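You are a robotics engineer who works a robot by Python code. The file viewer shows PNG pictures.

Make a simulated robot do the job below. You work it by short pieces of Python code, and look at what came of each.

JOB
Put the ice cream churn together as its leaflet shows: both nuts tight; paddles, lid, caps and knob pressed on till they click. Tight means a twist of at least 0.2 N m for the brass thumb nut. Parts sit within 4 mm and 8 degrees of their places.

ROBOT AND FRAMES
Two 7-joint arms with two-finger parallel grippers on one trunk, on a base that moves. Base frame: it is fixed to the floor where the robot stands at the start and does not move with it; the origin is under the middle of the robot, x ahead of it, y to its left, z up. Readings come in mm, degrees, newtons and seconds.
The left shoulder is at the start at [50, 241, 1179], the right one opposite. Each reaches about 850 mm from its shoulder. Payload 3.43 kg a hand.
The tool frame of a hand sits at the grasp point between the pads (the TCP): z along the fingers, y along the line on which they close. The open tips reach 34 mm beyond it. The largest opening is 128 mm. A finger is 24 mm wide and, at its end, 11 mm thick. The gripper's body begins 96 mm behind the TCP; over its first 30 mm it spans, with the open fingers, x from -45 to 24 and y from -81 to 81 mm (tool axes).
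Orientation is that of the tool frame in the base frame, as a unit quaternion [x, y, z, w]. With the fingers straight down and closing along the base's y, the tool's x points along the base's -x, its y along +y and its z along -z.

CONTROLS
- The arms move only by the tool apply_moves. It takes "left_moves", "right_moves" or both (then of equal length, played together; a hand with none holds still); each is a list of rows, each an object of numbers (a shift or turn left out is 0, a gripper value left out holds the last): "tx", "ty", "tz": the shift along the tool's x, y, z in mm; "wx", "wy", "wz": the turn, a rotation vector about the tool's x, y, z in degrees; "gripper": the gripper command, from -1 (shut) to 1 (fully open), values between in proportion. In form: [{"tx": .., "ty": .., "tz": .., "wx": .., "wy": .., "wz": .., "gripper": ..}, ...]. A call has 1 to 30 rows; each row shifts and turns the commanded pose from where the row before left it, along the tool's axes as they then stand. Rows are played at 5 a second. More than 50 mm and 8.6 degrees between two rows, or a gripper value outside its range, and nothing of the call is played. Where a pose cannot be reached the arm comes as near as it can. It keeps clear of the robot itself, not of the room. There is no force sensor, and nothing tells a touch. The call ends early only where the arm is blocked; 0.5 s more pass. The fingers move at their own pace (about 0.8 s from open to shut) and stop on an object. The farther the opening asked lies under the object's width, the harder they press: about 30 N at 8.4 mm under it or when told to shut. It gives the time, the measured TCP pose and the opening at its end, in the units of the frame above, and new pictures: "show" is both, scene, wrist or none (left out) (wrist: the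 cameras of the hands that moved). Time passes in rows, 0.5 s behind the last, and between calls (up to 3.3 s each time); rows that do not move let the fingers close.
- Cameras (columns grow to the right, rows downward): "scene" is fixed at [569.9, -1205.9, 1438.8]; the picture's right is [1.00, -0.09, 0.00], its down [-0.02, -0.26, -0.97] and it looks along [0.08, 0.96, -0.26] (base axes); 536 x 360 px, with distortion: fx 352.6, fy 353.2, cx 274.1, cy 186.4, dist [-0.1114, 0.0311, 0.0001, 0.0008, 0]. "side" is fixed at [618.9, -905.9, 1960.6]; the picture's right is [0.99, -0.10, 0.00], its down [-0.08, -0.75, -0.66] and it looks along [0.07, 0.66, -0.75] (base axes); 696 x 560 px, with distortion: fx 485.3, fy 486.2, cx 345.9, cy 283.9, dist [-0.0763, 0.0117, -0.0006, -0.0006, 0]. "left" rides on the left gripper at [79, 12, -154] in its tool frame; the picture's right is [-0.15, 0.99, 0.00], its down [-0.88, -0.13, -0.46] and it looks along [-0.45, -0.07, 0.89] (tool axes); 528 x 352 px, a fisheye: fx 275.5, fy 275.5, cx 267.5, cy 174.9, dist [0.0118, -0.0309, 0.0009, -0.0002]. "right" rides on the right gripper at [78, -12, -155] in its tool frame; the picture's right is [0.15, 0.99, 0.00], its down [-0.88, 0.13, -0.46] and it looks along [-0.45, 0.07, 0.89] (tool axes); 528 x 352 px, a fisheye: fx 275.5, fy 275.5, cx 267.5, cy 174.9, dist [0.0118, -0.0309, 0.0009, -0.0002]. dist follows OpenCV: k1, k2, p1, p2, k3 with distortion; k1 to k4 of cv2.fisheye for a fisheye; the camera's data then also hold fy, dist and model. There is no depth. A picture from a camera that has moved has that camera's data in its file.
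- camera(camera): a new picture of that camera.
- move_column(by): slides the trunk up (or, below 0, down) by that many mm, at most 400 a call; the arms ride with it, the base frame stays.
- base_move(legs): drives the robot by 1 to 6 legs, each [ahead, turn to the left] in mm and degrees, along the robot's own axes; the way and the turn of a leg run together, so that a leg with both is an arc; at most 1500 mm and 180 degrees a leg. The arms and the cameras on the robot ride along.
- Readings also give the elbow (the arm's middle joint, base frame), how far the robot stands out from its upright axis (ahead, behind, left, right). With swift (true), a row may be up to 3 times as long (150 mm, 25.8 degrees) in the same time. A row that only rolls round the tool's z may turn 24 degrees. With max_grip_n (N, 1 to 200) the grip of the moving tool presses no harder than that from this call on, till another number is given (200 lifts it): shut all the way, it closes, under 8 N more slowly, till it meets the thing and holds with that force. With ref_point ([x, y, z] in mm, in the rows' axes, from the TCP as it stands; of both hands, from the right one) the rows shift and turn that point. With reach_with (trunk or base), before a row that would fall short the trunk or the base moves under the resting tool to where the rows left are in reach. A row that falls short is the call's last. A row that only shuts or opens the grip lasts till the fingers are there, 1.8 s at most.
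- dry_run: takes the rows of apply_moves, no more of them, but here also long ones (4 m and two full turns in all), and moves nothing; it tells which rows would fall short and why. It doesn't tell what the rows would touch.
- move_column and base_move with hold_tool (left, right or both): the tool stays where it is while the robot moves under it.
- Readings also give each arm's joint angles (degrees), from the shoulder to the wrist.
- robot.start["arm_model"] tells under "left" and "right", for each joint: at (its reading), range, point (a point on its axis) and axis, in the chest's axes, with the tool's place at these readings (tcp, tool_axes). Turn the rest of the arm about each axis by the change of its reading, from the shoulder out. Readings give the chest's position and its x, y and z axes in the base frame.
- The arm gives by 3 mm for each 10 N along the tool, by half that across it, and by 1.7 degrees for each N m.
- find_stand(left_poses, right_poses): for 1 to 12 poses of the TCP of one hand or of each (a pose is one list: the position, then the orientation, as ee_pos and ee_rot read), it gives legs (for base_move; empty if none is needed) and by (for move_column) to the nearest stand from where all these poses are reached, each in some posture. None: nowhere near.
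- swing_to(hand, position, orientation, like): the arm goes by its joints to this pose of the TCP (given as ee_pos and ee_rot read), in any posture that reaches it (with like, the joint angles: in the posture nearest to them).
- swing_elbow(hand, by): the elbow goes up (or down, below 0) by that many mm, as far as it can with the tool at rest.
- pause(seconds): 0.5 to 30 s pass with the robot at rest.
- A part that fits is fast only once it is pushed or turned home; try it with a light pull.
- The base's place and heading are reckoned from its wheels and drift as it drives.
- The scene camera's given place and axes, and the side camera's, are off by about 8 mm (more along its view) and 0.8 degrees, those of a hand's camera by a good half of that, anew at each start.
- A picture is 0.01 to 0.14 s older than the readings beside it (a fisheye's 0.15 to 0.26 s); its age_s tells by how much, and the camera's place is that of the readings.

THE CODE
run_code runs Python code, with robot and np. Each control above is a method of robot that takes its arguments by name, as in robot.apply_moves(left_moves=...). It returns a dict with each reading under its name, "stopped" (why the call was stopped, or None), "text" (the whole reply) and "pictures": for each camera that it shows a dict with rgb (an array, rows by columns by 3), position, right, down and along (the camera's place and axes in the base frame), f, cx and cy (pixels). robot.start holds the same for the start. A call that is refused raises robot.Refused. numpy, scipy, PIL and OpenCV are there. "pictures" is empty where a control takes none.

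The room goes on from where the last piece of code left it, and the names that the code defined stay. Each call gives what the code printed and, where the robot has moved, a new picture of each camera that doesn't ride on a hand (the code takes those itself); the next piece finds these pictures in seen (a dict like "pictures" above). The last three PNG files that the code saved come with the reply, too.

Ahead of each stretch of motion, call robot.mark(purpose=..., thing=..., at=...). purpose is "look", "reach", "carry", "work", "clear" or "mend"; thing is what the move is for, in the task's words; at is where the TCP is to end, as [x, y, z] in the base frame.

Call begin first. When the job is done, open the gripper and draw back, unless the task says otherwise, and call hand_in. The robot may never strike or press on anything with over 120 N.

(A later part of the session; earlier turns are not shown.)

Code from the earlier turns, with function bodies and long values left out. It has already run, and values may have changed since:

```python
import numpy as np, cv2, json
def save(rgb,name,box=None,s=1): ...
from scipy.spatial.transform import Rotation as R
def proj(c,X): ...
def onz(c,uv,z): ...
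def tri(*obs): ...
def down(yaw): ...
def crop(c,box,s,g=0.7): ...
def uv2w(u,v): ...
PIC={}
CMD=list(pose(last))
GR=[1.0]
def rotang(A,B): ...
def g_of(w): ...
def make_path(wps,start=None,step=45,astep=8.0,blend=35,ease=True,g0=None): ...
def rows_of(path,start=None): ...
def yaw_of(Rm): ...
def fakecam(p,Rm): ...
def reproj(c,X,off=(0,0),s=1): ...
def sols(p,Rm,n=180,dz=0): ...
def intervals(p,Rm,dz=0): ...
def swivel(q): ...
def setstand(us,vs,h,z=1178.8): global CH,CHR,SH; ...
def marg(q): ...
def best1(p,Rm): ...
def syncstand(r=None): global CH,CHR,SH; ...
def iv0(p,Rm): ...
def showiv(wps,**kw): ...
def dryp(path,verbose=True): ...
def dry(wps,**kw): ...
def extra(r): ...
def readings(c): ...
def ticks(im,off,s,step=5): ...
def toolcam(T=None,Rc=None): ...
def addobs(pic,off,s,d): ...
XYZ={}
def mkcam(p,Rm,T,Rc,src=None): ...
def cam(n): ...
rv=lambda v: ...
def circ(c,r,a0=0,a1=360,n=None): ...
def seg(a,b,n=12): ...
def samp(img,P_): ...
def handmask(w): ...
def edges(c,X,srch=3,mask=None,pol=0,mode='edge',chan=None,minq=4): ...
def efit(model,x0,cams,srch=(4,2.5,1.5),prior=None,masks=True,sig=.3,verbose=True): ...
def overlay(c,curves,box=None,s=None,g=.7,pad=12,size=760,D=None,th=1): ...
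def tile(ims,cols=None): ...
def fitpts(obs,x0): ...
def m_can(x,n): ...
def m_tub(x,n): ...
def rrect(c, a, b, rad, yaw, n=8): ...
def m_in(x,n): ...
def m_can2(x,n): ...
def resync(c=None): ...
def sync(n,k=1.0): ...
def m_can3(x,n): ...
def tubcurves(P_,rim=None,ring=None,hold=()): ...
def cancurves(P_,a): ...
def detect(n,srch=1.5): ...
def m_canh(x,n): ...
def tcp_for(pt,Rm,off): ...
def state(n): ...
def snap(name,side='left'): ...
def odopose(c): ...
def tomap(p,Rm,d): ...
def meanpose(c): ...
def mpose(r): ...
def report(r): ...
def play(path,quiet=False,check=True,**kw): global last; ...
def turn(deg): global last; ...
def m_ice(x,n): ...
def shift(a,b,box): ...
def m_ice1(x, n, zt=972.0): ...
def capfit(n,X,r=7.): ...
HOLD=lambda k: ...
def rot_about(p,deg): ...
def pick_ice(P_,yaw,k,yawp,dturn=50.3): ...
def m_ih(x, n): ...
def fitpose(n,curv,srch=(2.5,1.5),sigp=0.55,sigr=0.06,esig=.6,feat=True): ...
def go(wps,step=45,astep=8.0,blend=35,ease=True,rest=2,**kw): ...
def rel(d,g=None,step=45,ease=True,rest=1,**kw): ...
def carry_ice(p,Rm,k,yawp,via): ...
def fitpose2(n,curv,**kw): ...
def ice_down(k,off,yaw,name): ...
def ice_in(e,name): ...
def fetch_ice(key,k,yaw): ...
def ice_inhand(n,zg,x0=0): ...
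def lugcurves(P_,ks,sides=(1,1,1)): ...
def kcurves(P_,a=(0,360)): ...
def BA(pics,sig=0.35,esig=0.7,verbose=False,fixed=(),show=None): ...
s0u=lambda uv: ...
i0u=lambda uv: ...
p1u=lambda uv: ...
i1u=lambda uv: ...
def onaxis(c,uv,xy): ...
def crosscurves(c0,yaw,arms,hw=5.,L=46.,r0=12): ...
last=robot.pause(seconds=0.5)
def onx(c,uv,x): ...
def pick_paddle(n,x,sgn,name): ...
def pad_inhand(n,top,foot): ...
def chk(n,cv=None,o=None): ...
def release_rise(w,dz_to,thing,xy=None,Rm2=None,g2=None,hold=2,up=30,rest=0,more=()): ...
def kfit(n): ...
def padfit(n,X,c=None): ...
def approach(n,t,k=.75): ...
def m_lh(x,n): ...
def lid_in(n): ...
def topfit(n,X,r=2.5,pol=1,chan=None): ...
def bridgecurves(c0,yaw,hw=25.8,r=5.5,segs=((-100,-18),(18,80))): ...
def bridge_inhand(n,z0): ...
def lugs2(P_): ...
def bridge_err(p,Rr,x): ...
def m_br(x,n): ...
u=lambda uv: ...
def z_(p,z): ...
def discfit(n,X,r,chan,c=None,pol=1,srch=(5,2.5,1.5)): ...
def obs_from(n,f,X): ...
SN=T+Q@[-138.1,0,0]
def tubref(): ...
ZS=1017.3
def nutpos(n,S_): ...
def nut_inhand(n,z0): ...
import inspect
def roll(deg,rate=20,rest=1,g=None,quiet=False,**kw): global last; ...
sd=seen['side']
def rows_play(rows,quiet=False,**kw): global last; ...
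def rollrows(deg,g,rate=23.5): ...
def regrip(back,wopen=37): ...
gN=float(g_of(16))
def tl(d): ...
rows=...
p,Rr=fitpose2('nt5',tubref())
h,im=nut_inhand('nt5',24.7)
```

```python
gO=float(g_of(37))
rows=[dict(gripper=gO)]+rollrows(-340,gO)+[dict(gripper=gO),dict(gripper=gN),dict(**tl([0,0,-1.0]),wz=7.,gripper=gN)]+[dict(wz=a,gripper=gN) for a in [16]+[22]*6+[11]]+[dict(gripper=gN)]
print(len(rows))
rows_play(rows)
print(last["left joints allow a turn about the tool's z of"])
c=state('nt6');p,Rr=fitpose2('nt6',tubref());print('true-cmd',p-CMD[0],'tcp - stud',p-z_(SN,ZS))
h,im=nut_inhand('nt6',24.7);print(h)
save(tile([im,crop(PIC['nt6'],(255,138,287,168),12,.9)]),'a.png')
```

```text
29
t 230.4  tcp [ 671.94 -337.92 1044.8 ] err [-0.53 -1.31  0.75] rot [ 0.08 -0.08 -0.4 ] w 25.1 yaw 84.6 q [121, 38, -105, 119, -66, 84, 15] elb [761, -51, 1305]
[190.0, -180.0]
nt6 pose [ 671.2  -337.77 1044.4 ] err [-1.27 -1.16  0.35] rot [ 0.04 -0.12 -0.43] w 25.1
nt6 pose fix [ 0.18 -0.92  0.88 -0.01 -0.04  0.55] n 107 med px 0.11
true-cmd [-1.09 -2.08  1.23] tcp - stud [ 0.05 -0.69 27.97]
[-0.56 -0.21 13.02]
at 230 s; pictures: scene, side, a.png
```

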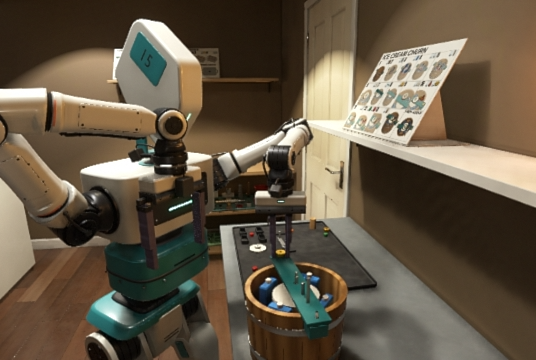

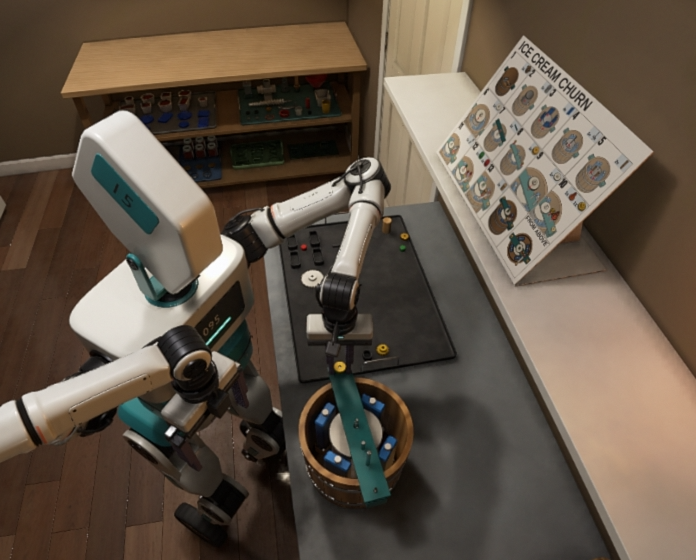

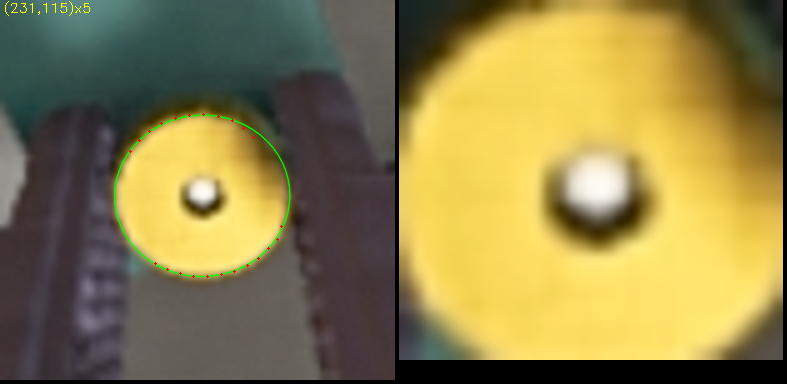

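```python
sd1=seen['side'];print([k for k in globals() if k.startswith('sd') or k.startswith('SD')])
A=sd['rgb'];B=sd1['rgb']
for nm,box in dict(far=(352,455,400,510),left=(298,410,335,470),right=(385,400,418,470),tray=(400,300,460,360),shelf=(130,60,330,180)).items():
    print(nm,shift(A,B,box))
c=cam('nt6')
save(overlay(c,[X for X,o in tubref()],box=(0,0,528,352),s=2,D=fitpose.D),'a.png')
```

```text
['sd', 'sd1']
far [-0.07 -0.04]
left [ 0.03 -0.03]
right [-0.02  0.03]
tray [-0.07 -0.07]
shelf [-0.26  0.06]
at 230 s; pictures: a.png
```

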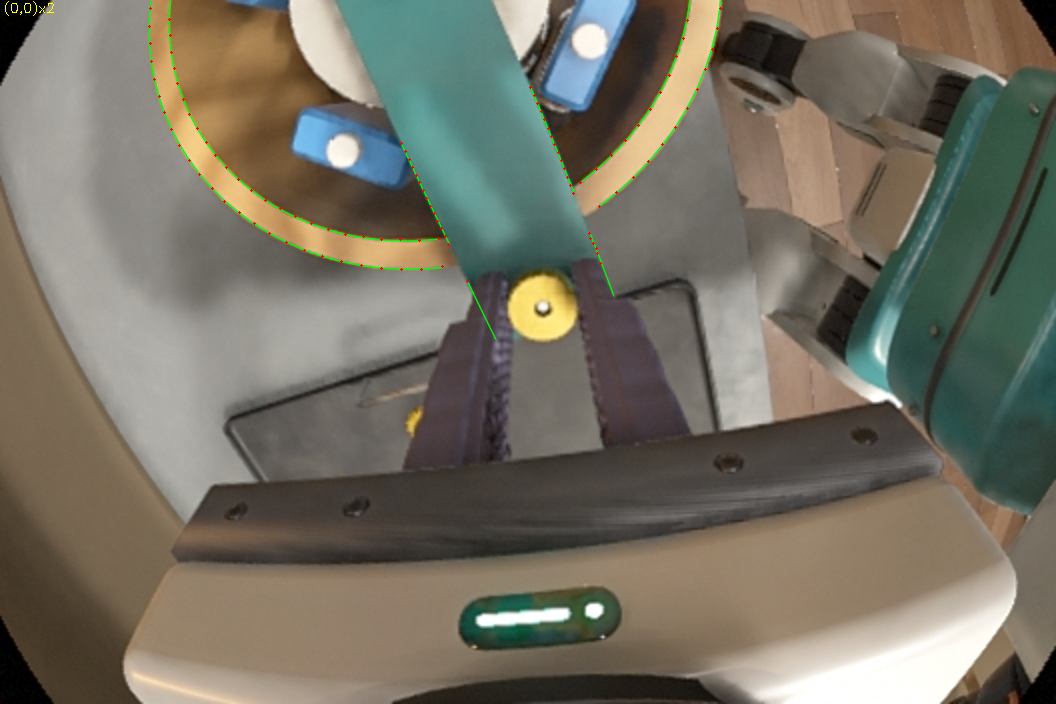

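```python
rows_play(rollrows(172,gN)+[dict(gripper=gN)]*2)
c=state('nt7')
h,im=nut_inhand('nt7',24.7);print(h)
save(tile([crop(PIC[n],(255,138,287,168),12,.9) for n in ('nt2','nt5','nt7')]),'a.png')
save(tile([crop(PIC[n],(210,100,330,200),4,.8) for n in ('nt2','nt5','nt7')]),'b.png')
```

```text
t 232.6  tcp [ 670.95 -335.51 1044.4 ] err [-1.52  1.1   0.35] rot [ 0.08  0.08 -0.22] w 25.1 yaw -87.2 q [105, 40, -87, 119, -74, 96, -152] elb [781, -56, 1246]
nt7 pose [ 671.42 -336.51 1043.91] err [-1.06  0.09 -0.14] rot [ 0.11  0.05 -0.2 ] w 25.1
[-0.12 -0.38 13.21]
at 233 s; pictures: scene, side, a.png, b.png
```

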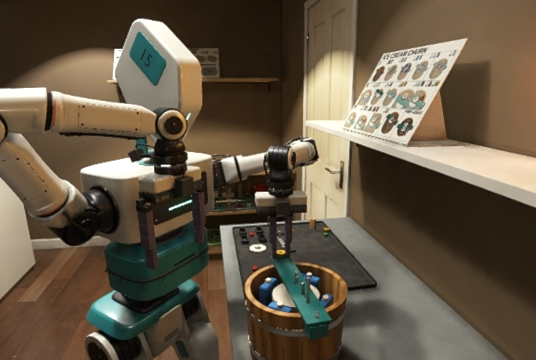

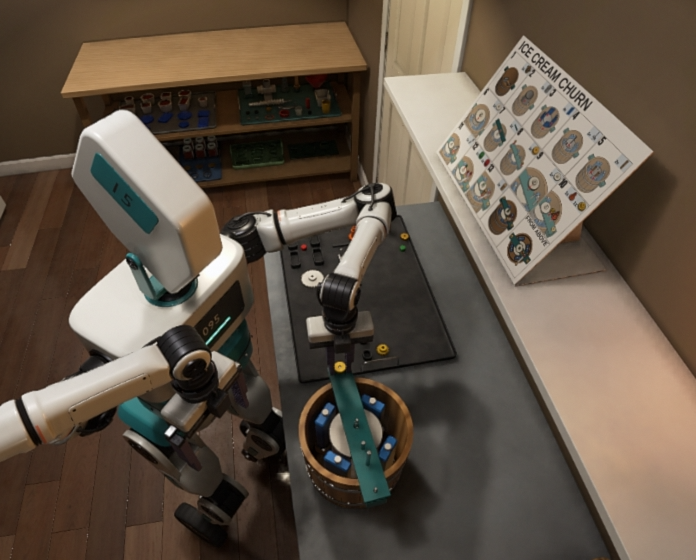

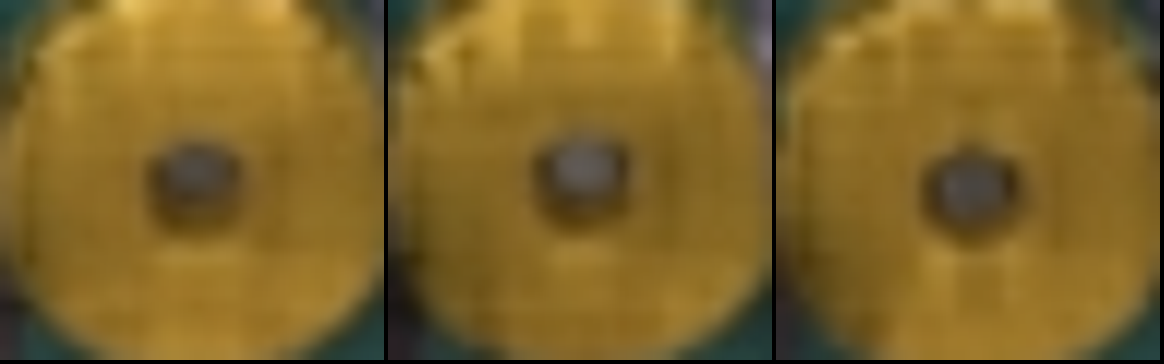

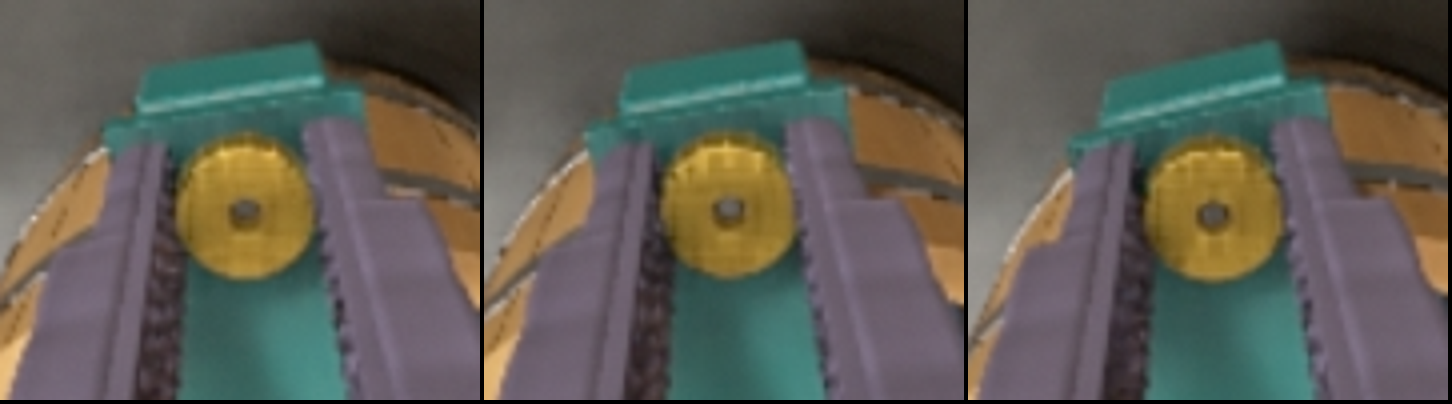

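```python
rows=[dict(gripper=gO)]+rollrows(-335,gO)+[dict(gripper=gO),dict(gripper=gN),dict(**tl([0,0,-.5]),wz=7.,gripper=gN)]+[dict(wz=a,gripper=gN) for a in [16,20,20,10]]+[dict(gripper=gN)]
rows_play(rows)
def wind(r=None):
    p,Rm=mpose(r or last);return np.degrees(R.from_matrix(Rm@CMD[1].T).as_rotvec())[2]
tot=73
while wind()<0.1 and last["left joints allow a turn about the tool's z of"][0]>70:
    rows_play([dict(wz=a,gripper=gN) for a in (14,20,20,10)]);tot+=64
print('turned',tot,'wind',wind(),last["left joints allow a turn about the tool's z of"])
c=state('nt8')
h,im=nut_inhand('nt8',24.7);print(h)
save(tile([im,crop(PIC['nt8'],(255,138,287,168),12,.9)]),'a.png')
```

```text
t 238.9  tcp [ 674.25 -337.03 1043.7 ] err [ 1.77 -0.42  0.15] rot [-0.01 -0.11 -0.34] w 23.4 yaw 174.7 q [131, 36, -116, 119, -61, 76, 102] elb [738, -50, 1345]
t 240.0  tcp [ 673.95 -337.43 1043.5 ] err [ 1.47 -0.82 -0.05] rot [-0.16 -0.03 -0.36] w 23.4 yaw 110.6 q [123, 38, -107, 119, -66, 82, 41] elb [757, -48, 1312]
t 241.1  tcp [ 670.34 -338.91 1043.8 ] err [-2.14 -2.3   0.25] rot [-0.11 -0.05 -0.27] w 23.4 yaw 46.7 q [117, 39, -100, 119, -68, 86, -21] elb [764, -50, 1290]
t 242.3  tcp [ 670.34 -338.41 1043.6 ] err [-2.13 -1.8   0.05] rot [-0.08  0.24  0.02] w 23.4 yaw -17.0 q [111, 40, -94, 119, -71, 90, -83] elb [772, -52, 1270]
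t 243.4  tcp [ 672.04 -337.62 1043.2 ] err [-0.43 -1.01 -0.35] rot [-0.01  0.16 -0.05] w 23.4 yaw -81.1 q [106, 40, -88, 119, -73, 95, -146] elb [779, -56, 1248]
turned 329 wind -0.050179929808186224 [30.0, -350.0]
nt8 pose [ 671.44 -338.42 1043.41] err [-1.03 -1.82 -0.13] rot [-0.02  0.1  -0.15] w 23.4
[ 0.01 -0.19 13.12]
at 243 s; pictures: scene, side, a.png
```

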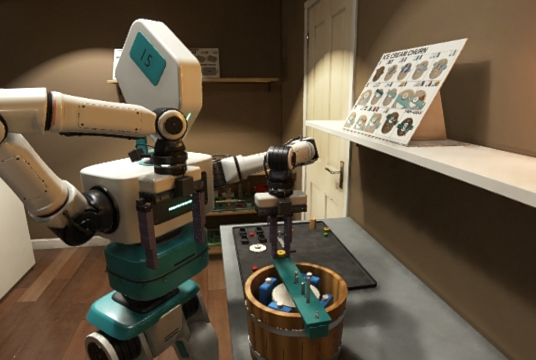

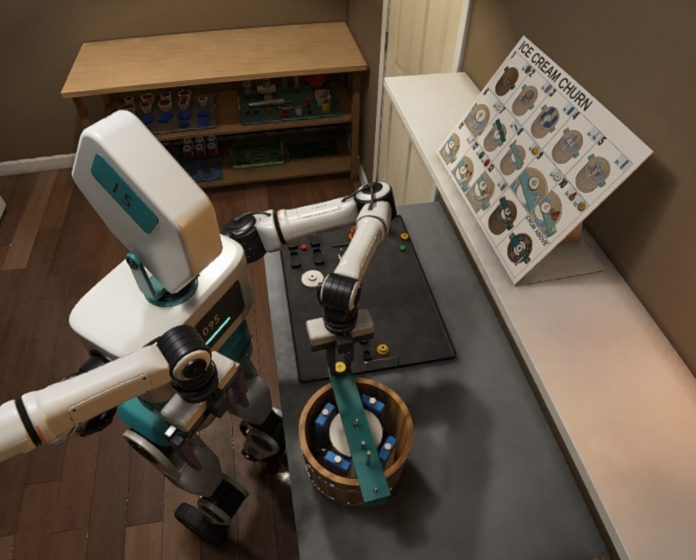

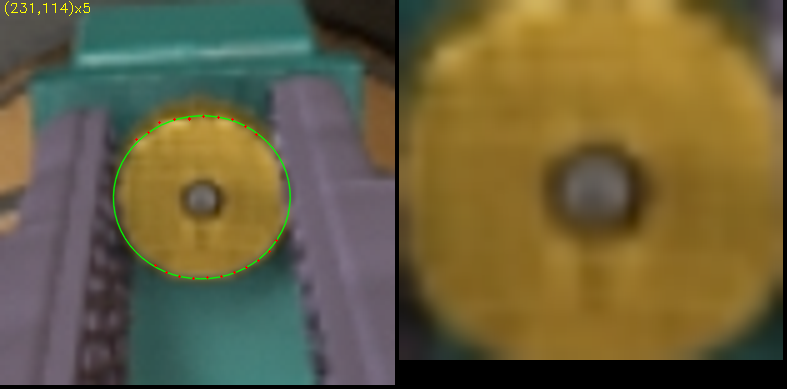

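```python
rows_play([dict(wz=a,gripper=gN) for a in (10,10)]+[dict(gripper=gN)]*2)
c=state('nt9')
save(tile([crop(PIC[n],(246,126,296,176),12,.8) for n in ('nt8','nt9')]),'a.png')
```

```text
t 244.2  tcp [ 672.24 -337.62 1043.1 ] err [-0.23 -1.01 -0.45] rot [-0.07  0.09 -0.49] w 23.4 yaw -101.5 q [104, 40, -86, 119, -74, 96, -166] elb [783, -55, 1243]
nt9 pose [ 671.93 -337.74 1043.15] err [-0.54 -1.14 -0.4 ] rot [-0.08  0.07 -0.43] w 23.4
at 244 s; pictures: scene, side, a.png
```

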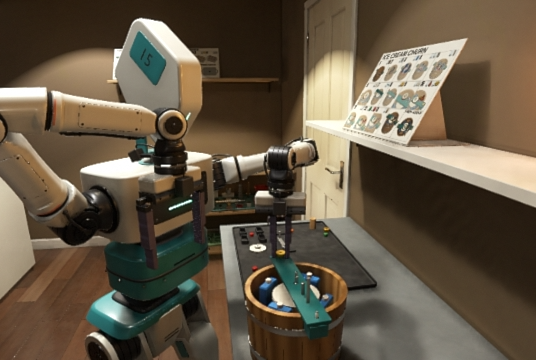

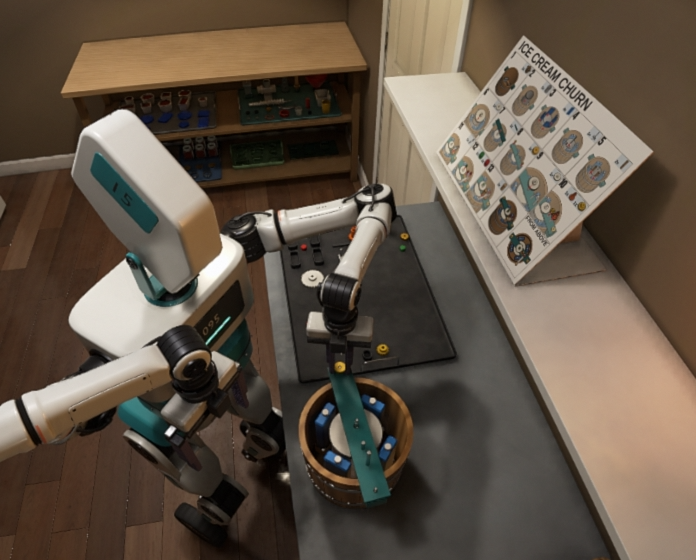

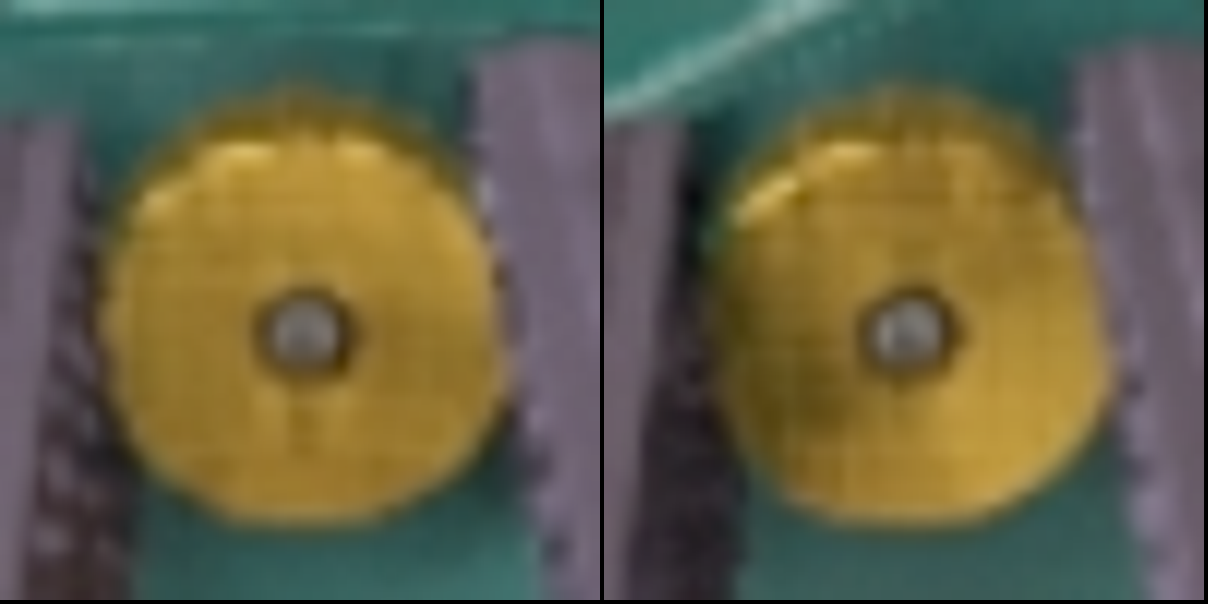

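```python
rows=[dict(gripper=gO)]+rollrows(-345,gO)+[dict(gripper=gO),dict(gripper=gN),dict(**tl([0,0,-1.]),wz=7.,gripper=gN)]+[dict(wz=a,gripper=gN) for a in [16,22,22,12]]
rows_play(rows)
tot=79
while wind()<0.15 and last["left joints allow a turn about the tool's z of"][0]>85:
    rows_play([dict(wz=a,gripper=gN) for a in (14,22,22,12)]);tot+=70
print('turned',tot,'wind',wind(),last["left joints allow a turn about the tool's z of"])
c=state('nt10')
h,im=nut_inhand('nt10',24.7);print(h)
save(tile([im,crop(PIC['nt10'],(255,138,287,168),12,.9)]),'a.png')
```

```text
t 250.3  tcp [ 672.14 -338.12 1042.9 ] err [-0.33 -1.51  0.35] rot [ 0.05 -0.47 -0.11] w 24.7 yaw 164.9 q [129, 36, -114, 119, -62, 77, 93] elb [743, -49, 1339]
t 251.8  tcp [ 671.95 -337.32 1042.7 ] err [-0.53 -0.71  0.15] rot [ 0.08 -0.08 -0.35] w 23.7 yaw 94.6 q [121, 38, -105, 119, -66, 83, 25] elb [760, -49, 1306]
t 253.1  tcp [ 672.55 -336.82 1043.6 ] err [ 0.08 -0.21  1.05] rot [-0.11 -0.02  0.47] w 24.1 yaw 25.5 q [115, 40, -98, 119, -70, 88, -42] elb [770, -52, 1284]
turned 219 wind 0.47103834264699557 [130.0, -240.0]
nt10 pose [ 672.44 -336.92 1043.12] err [-0.04 -0.31  0.58] rot [-0.05 -0.03  0.46] w 24.1
[ 1.74 -0.39 12.99]
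at 253 s; pictures: scene, side, a.png
```

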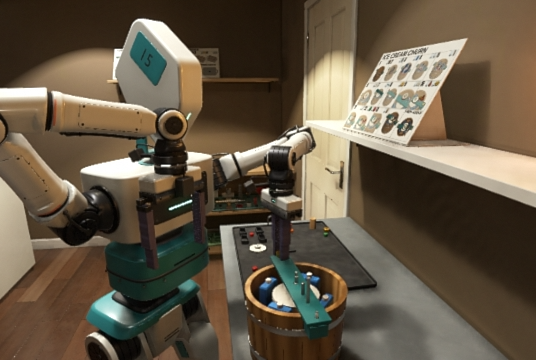

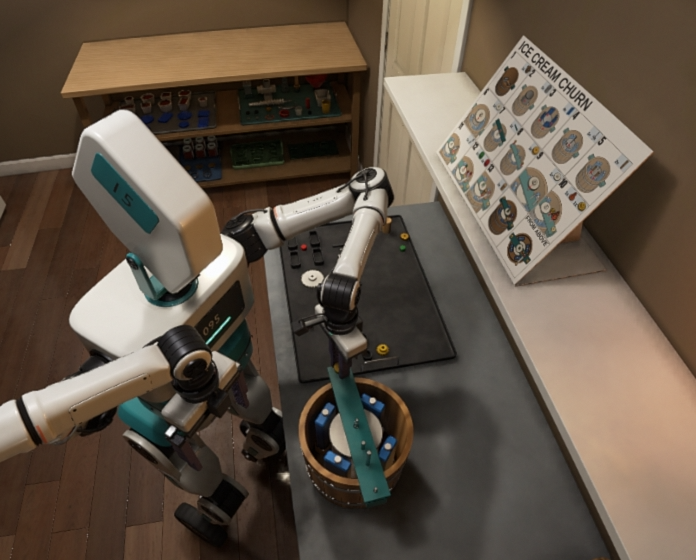

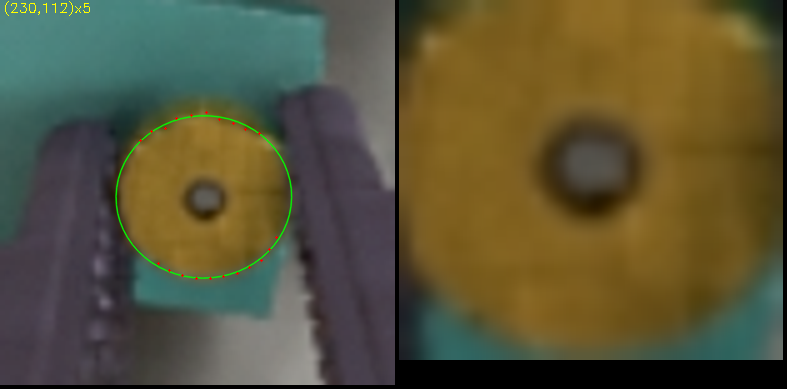

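```python
rows_play([dict(wz=a,gripper=gN) for a in (4,4,4)]+[dict(gripper=gN)])
c=state('nt11')
h,im=nut_inhand('nt11',24.7);print(h)
save(tile([crop(PIC[n],(246,124,296,174),12,.8) for n in ('nt10','nt11')]),'a.png')
B=robot.camera(camera='side')['pictures']['side']['rgb']
for nm,box in dict(far=(352,455,400,510),left=(298,410,335,470),right=(385,400,418,470),tray=(400,300,460,360)).items():
    print(nm,shift(A,B,box))
```

```text
t 254.0  tcp [ 672.75 -337.02 1043.7 ] err [ 0.27 -0.41  1.15] rot [ 0.01 -0.11  0.37] w 25.1 yaw 13.4 q [113, 40, -96, 119, -70, 89, -54] elb [770, -52, 1275]
nt11 pose [ 672.73 -336.69 1043.56] err [ 0.26 -0.08  1.01] rot [-0.02 -0.11  0.42] w 25.1
[ 1.78 -0.23 12.96]
far [-0.04  0.02]
left [ 0.03 -0.08]
right [-0.07  0.03]
tray [-0.07 -0.07]
at 254 s; pictures: scene, side, a.png
```

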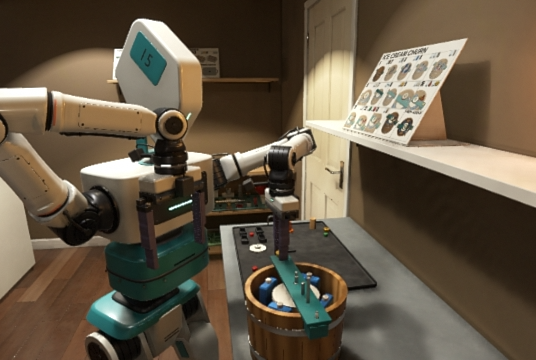

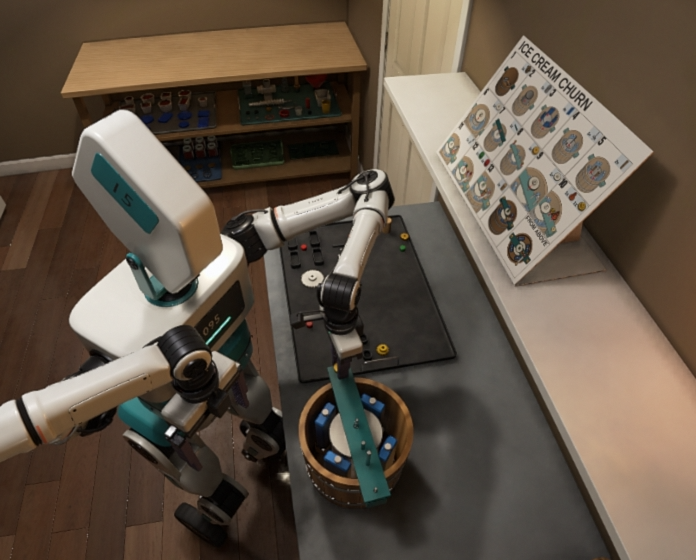

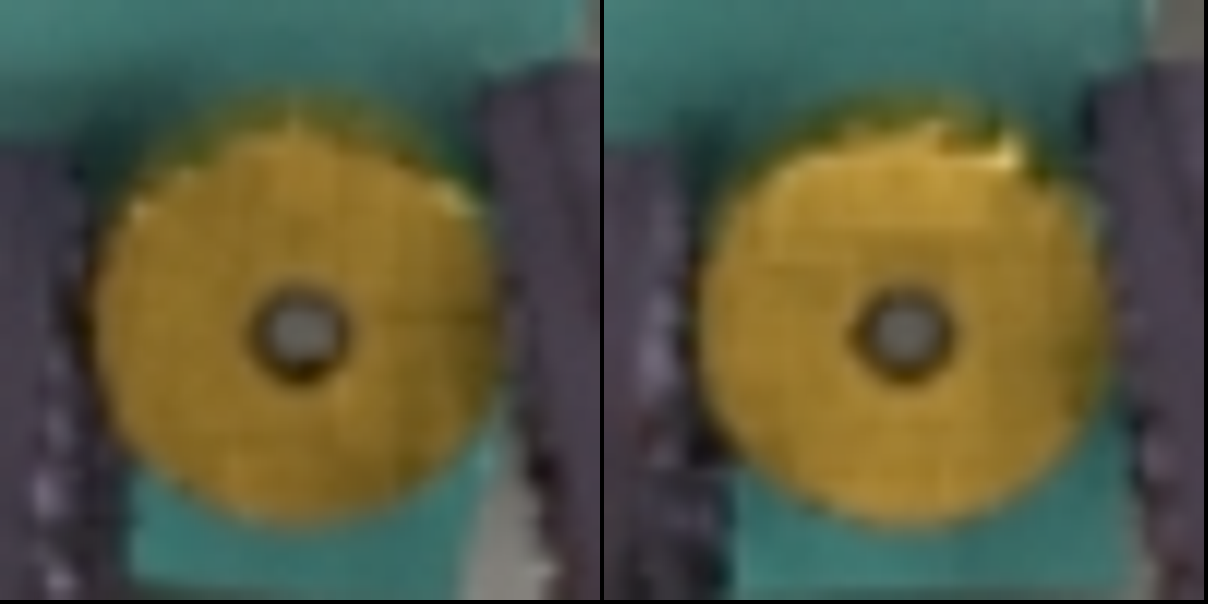

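```python
X=XYZ['nut2'];ims=[]
for n in PIC:
    try:
        c=cam(n)
    except Exception as e: continue
    u=proj(c,X);d=np.linalg.norm(X-c['position'])
    if 20<u[0]<508 and 10<u[1]<340 and (X-c['position'])@c['along']>0 and not handmask(PIC[n]['w'])[int(u[1]),int(u[0])]==None:
        if d<620: print(n,u,round(d),handmask(PIC[n]['w'])[int(u[1]),int(u[0])])
save(crop(seen['side'],(360,205,430,265),12,.7),'a.png')
print({k:v for k,v in XYZ.items()})
```

```text
t3 [489.29 173.69] 561 0
i1 [314.09 278.14] 600 1
i1b [314.44 277.87] 599 1
i1c [314.31 277.54] 600 1
ig2 [318.89 308.68] 545 1
ih2 [318.94 308.57] 545 1
ig0 [316.77 285.31] 488 1
ih0 [318.61 285.23] 488 1
ig1 [266.04 291.34] 487 1
ih1 [268.05 290.81] 488 1
q0 [189.67 320.76] 590 1
q1 [187.02 330.22] 578 1
l0 [157.34 233.69] 348 0
l1 [145.57 260.7 ] 316 1
b0 [476.99 247.86] 443 1
b1 [489.76 261.49] 430 1
b2 [490.   262.42] 429 1
b3 [478.15 244.36] 448 1
{'bA': array([645.11, -51.4 , 828.97]), 'bC': array([782.17, -35.87, 829.52]), 'pinT': array([698.59, -45.23, 889.87]), 'pinS': array([732.25, -41.52, 857.4 ]), 'nut1': array([699.48,  18.93, 836.34]), 'lid': array([852.46,  98.69, 850.73]), 'green': array([933.34, 213.14, 828.38]), 'nut2': array([947.68, 261.03, 836.66]), 'knob': array([888.46, 296.18, 877.24]), 'padA': array([ 755.29, -136.8 ,  930.04]), 'padB': array([ 760.25, -191.43,  930.49]), 'idler': array([ 805.68, -177.76,  837.56]), 'crankpin': array([725.85, 193.08, 860.27]), 'bNR': array([632.8 , -78.18, 828.92]), 'bNL': array([627.23, -27.09, 828.34]), 'bFR': array([935.93, -44.92, 831.55]), 'bB': array([919.45, -20.5 , 829.49]), 'bFL': array([931.42,   6.91, 830.09]), 'gear': array([627.92, 104.25, 838.25]), 'red2': array([609.39, -72.57, 833.15]), 'dash': array([ 623.93, -155.37, 1018.34]), 'iceD':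 array([651.53, 195.29, 980.54]), 'iceC': array([576.54, 189.22, 979.89]), 'studN': array([ 671.74, -337.88, 1017.51]), 'studF': array([ 718.48, -633.45,  990.25]), 'red1': array([607.38, 241.65, 834.23]), 'pinion': array([779.09, 280.67, 870.27])}
at 254 s; pictures: a.png
```

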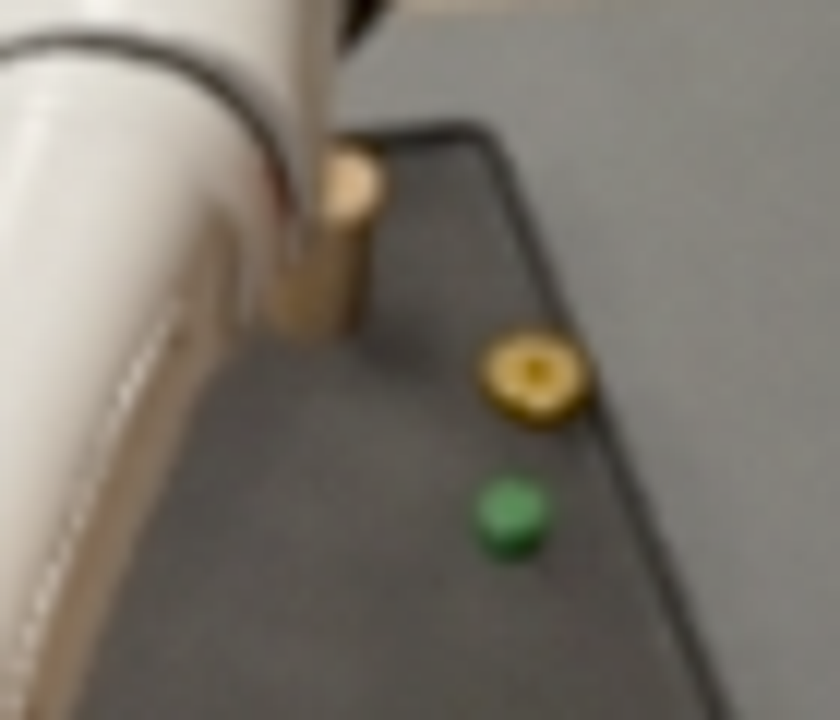

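```python
c=cam('l0')
save(overlay(c,[circ(XYZ['nut2'],13),circ(XYZ['green'],9),circ(XYZ['knob'],12)],box=(90,150,250,290),s=6),'a.png')
print(handmask(30).shape, handmask(30)[0,264],handmask(30)[340,264])
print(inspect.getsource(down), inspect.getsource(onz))
```

```text
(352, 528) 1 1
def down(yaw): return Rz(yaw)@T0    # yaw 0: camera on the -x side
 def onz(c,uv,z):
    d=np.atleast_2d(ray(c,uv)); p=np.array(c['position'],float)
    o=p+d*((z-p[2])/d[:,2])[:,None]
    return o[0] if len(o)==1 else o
at 254 s; pictures: a.png
```

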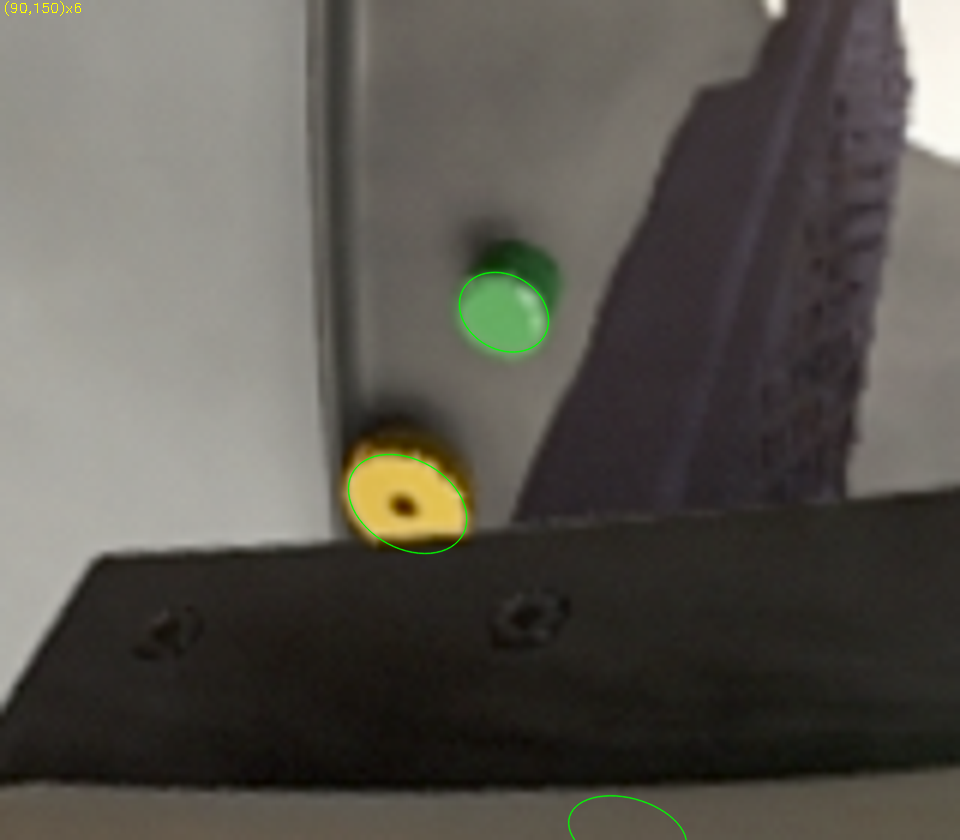

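```python
e=onz(c,np.array([[90+352/6,150+100/6],[90+356/6,150+400/6]]),826);print(e,np.degrees(np.arctan2(*(e[1]-e[0])[1::-1])))
Rn=down(6);X=XYZ['nut2']
hov=z_(X,895)
p0=CMD[0].copy()
wps=[(p0+[0,0,22],CMD[1],g_of(37)),(np.array([730,-270,1070.]),CMD[1],None),(np.array([800,-180,1030.]),Rn,None),(np.array([900,100,935.]),Rn,g_of(44)),(hov+[-6,-25,12],Rn,None),(hov,Rn,None)]
print(dry(wps))
```

```text
[[967.55 177.95 826.  ]
 [962.59 247.   826.  ]] 94.10487416770913
18 rows: left hand would fall short: row 16, 17, 18 (row 16: joint 7 at its end (1 is at the shoulder); short by 12.0 mm and 0.0 degrees; another posture of the arm reaches the last pose; with reach_with the robot looks for a place from which the rows are in reach)
False
at 254 s; pictures: scene, side
```

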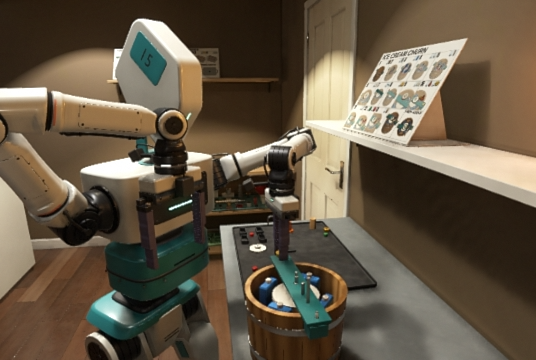

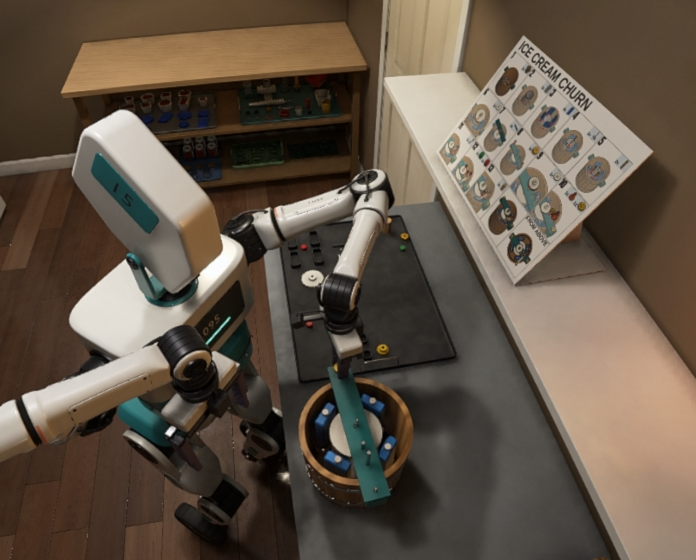

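```python
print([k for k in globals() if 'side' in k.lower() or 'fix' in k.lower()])
c=cam('l0');save(crop(c,(0,0,528,352),2,.7),'a.png')
sdc=seen['side']
print(onz(sdc,np.array([[440,204],[470,262],[520,362],[610,555]]),820))
print(proj(sdc,XYZ['nut2']),proj(sdc,XYZ['green']))
Rn=down(184)
wps=[(p0+[0,0,22],CMD[1],g_of(37)),(np.array([730,-270,1070.]),down(40),None),(np.array([800,-180,1030.]),down(75),None),(np.array([900,100,935.]),down(160),g_of(44)),(hov+[-6,-25,12],Rn,None),(hov,Rn,None)]
print(dry(wps))
```

```text
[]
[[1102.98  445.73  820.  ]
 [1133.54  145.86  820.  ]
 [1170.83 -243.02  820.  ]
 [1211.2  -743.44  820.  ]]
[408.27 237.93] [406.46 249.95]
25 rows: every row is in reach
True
at 254 s; pictures: scene, side, a.png
```

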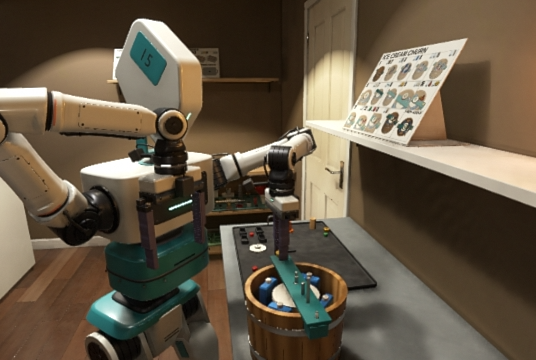

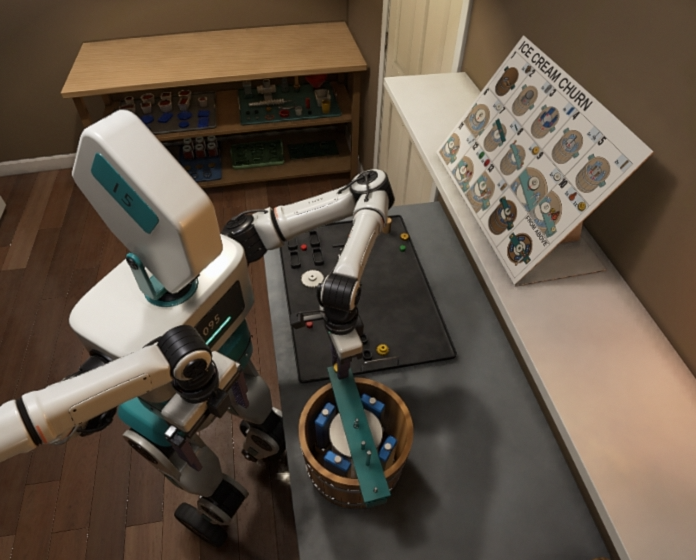

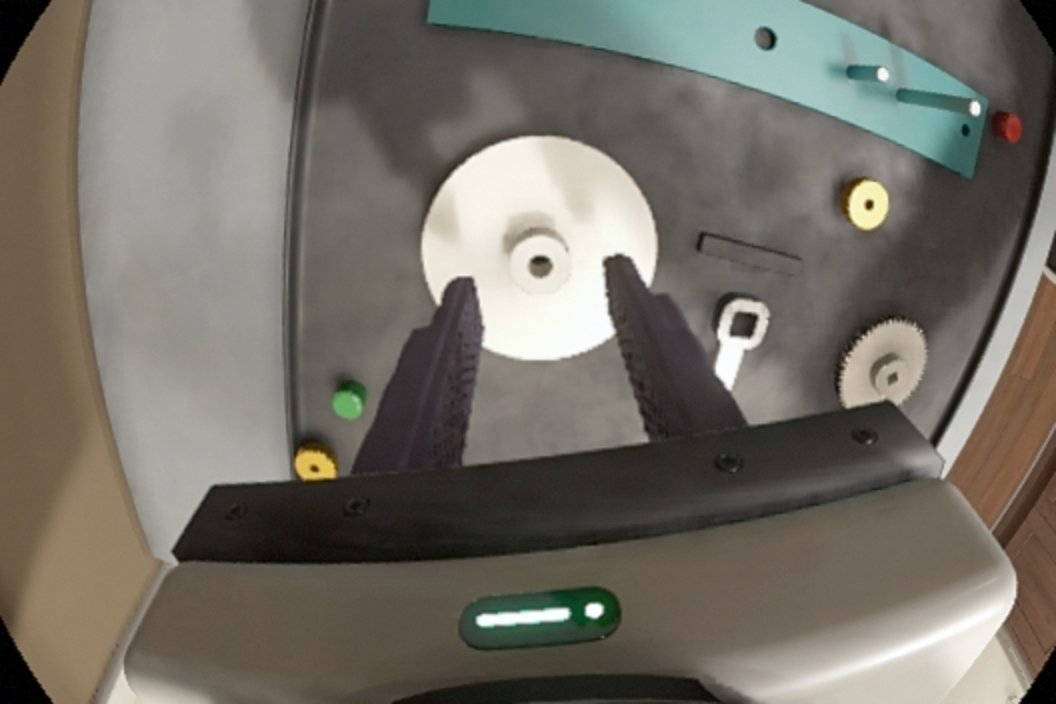

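```python
robot.mark(purpose='clear',thing='brass thumb nut',at=[671.4,-338,1066])
rows_play([dict(gripper=gO)],quiet=True)
robot.mark(purpose='reach',thing='second brass thumb nut',at=[float(v) for v in z_(X,862.5)])
wps=[(p0+[0,0,25],CMD[1],g_of(37)),(np.array([730,-270,1066.]),down(40),None),(np.array([800,-180,1025.]),down(75),None),(np.array([900,100,935.]),down(160),g_of(42)),(hov+[-6,-25,12],Rn,None),(hov,Rn,None)]
go(wps,blend=20)
c=state('n2a')
save(overlay(cam('n2a'),[circ(XYZ['nut2'],13),circ(XYZ['green'],9),circ(XYZ['knob'],12)],box=(0,0,528,352),s=2),'a.png')
```

```text
t 260.3  tcp [949.22 259.67 899.  ] err [ 1.54 -1.36  4.  ] rot [ 0.12 -0.23  0.06] w 40.9 yaw -175.9 q [107, 92, -116, 46, -84, 83, -8] elb [656, 181, 1166]
n2a pose [949.19 259.27 898.98] err [ 1.51 -1.76  3.98] rot [ 0.09 -0.21  0.03] w 40.9
at 260 s; pictures: scene, side, a.png
```

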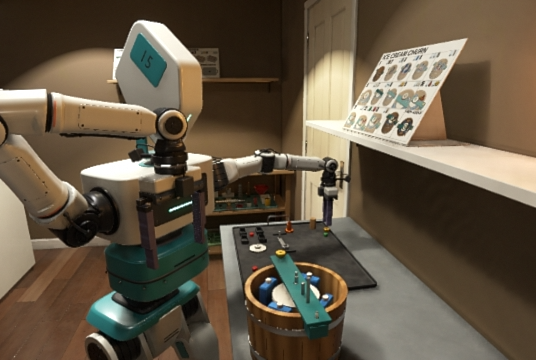

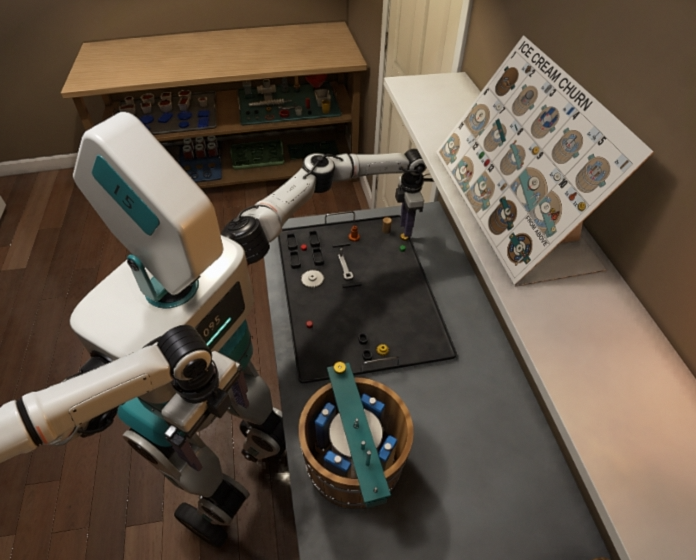

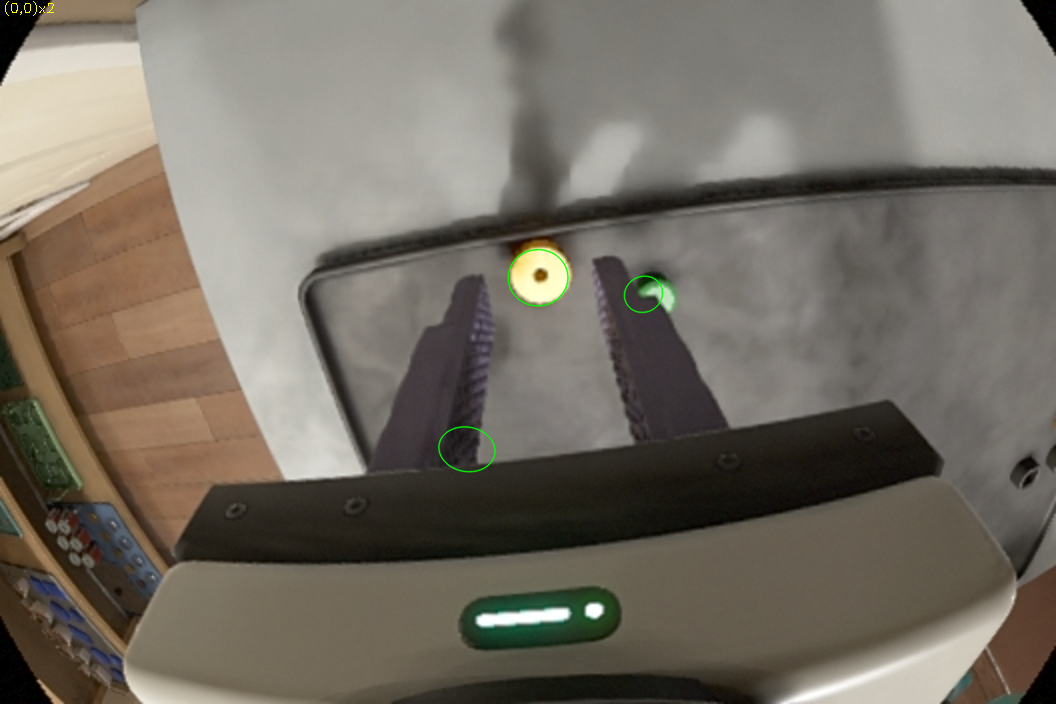

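```python
c=state('n2b');c=cam('n2b')
x,im=discfit('n2b',XYZ['nut2'],13,(1,.5,-1));print(x)
for z in(822,828,832): print(z,onz(c,np.array([[250,117.5],[290,110.5],[250,113],[290,106]]),z)[:,:2].round(1).tolist())
save(tile([im,crop(c,(230,90,350,170),7,.9)]),'a.png')
print(tri([cam('l0'),c],[proj(cam('l0'),XYZ['nut2'])+[-.6,.3],proj(c,[x[0],x[1],XYZ['nut2'][2]])]) if True else '')
```

```text
n2b pose [949.19 259.27 898.98] err [ 1.51 -1.76  3.98] rot [ 0.09 -0.21  0.03] w 40.9
[948.74 259.68  13.01]
822 [[964.1, 276.3], [967.8, 240.1], [968.3, 275.9], [972.0, 239.9]]
828 [[965.7, 275.9], [969.3, 240.5], [969.8, 275.5], [973.4, 240.3]]
832 [[966.8, 275.5], [970.3, 240.8], [970.8, 275.1], [974.3, 240.6]]
Traceback (most recent call last):
  File "code121", line 5, in <module>
    print(tri([cam('l0'),c],[proj(cam('l0'),XYZ['nut2'])+[-.6,.3],proj(c,[x[0],x[1],XYZ['nut2'][2]])]) if True else '')
          ~~~^^^^^^^^^^^^^^^^^^^^^^^^^^^^^^^^^^^^^^^^^^^^^^^^^^^^^^^^^^^^^^^^^^^^^^^^^^^^^^^^^^^^^^^^^
  File "code2", line 48, in tri
    d=ray(c,uv);M=np.eye(3)-np.outer(d,d);A+=M;b+=M@c['position']
  File "code2", line 10, in ray
    uv=np.array(uv,float).reshape(-1,1,2)
       ~~~~~~~~^^^^^^^^^^
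TypeError: float() argument must be a string or a real number, not 'dict'
at 260 s; pictures: a.png
```

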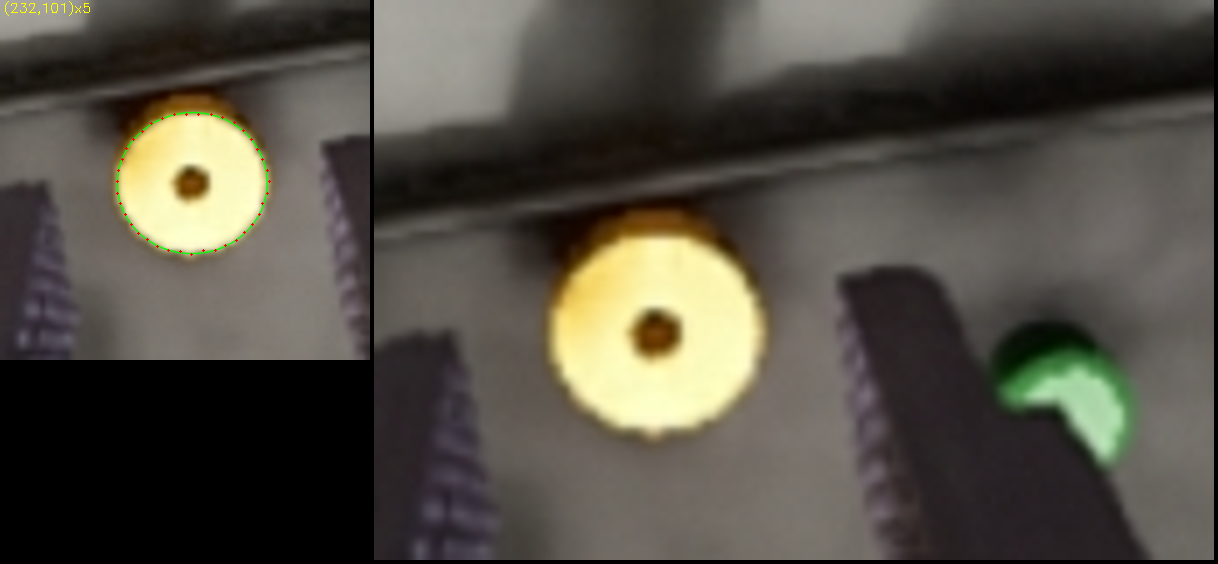

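```python
N2=np.array([x[0],x[1],836.7])
t=approach('n2b',z_(N2,863.2)+[-.3,0,0],k=.7)
go([(t+[0,0,6],Rn,g_of(38)),(t,Rn)],step=12,blend=0)
c=state('n2c')
h,im=nut_inhand('n2c',meanpose(c)[0][2]-836.7);print(h)
save(tile([im,crop(c,(210,100,340,200),5,.9)]),'a.png')
```

```text
t 262.0  tcp [949.33 262.06 862.7 ] err [1.96 1.15 2.29] rot [ 0.23  0.01 -0.05] w 38.8 yaw -176.1 q [100, 90, -122, 43, -74, 75, -10] elb [666, 177, 1169]
n2c pose [949.24 261.45 861.6 ] err [1.86 0.54 1.18] rot [ 0.22 -0.02 -0.04] w 38.8
[-1.42  1.17 12.92]
at 262 s; pictures: scene, side, a.png
```

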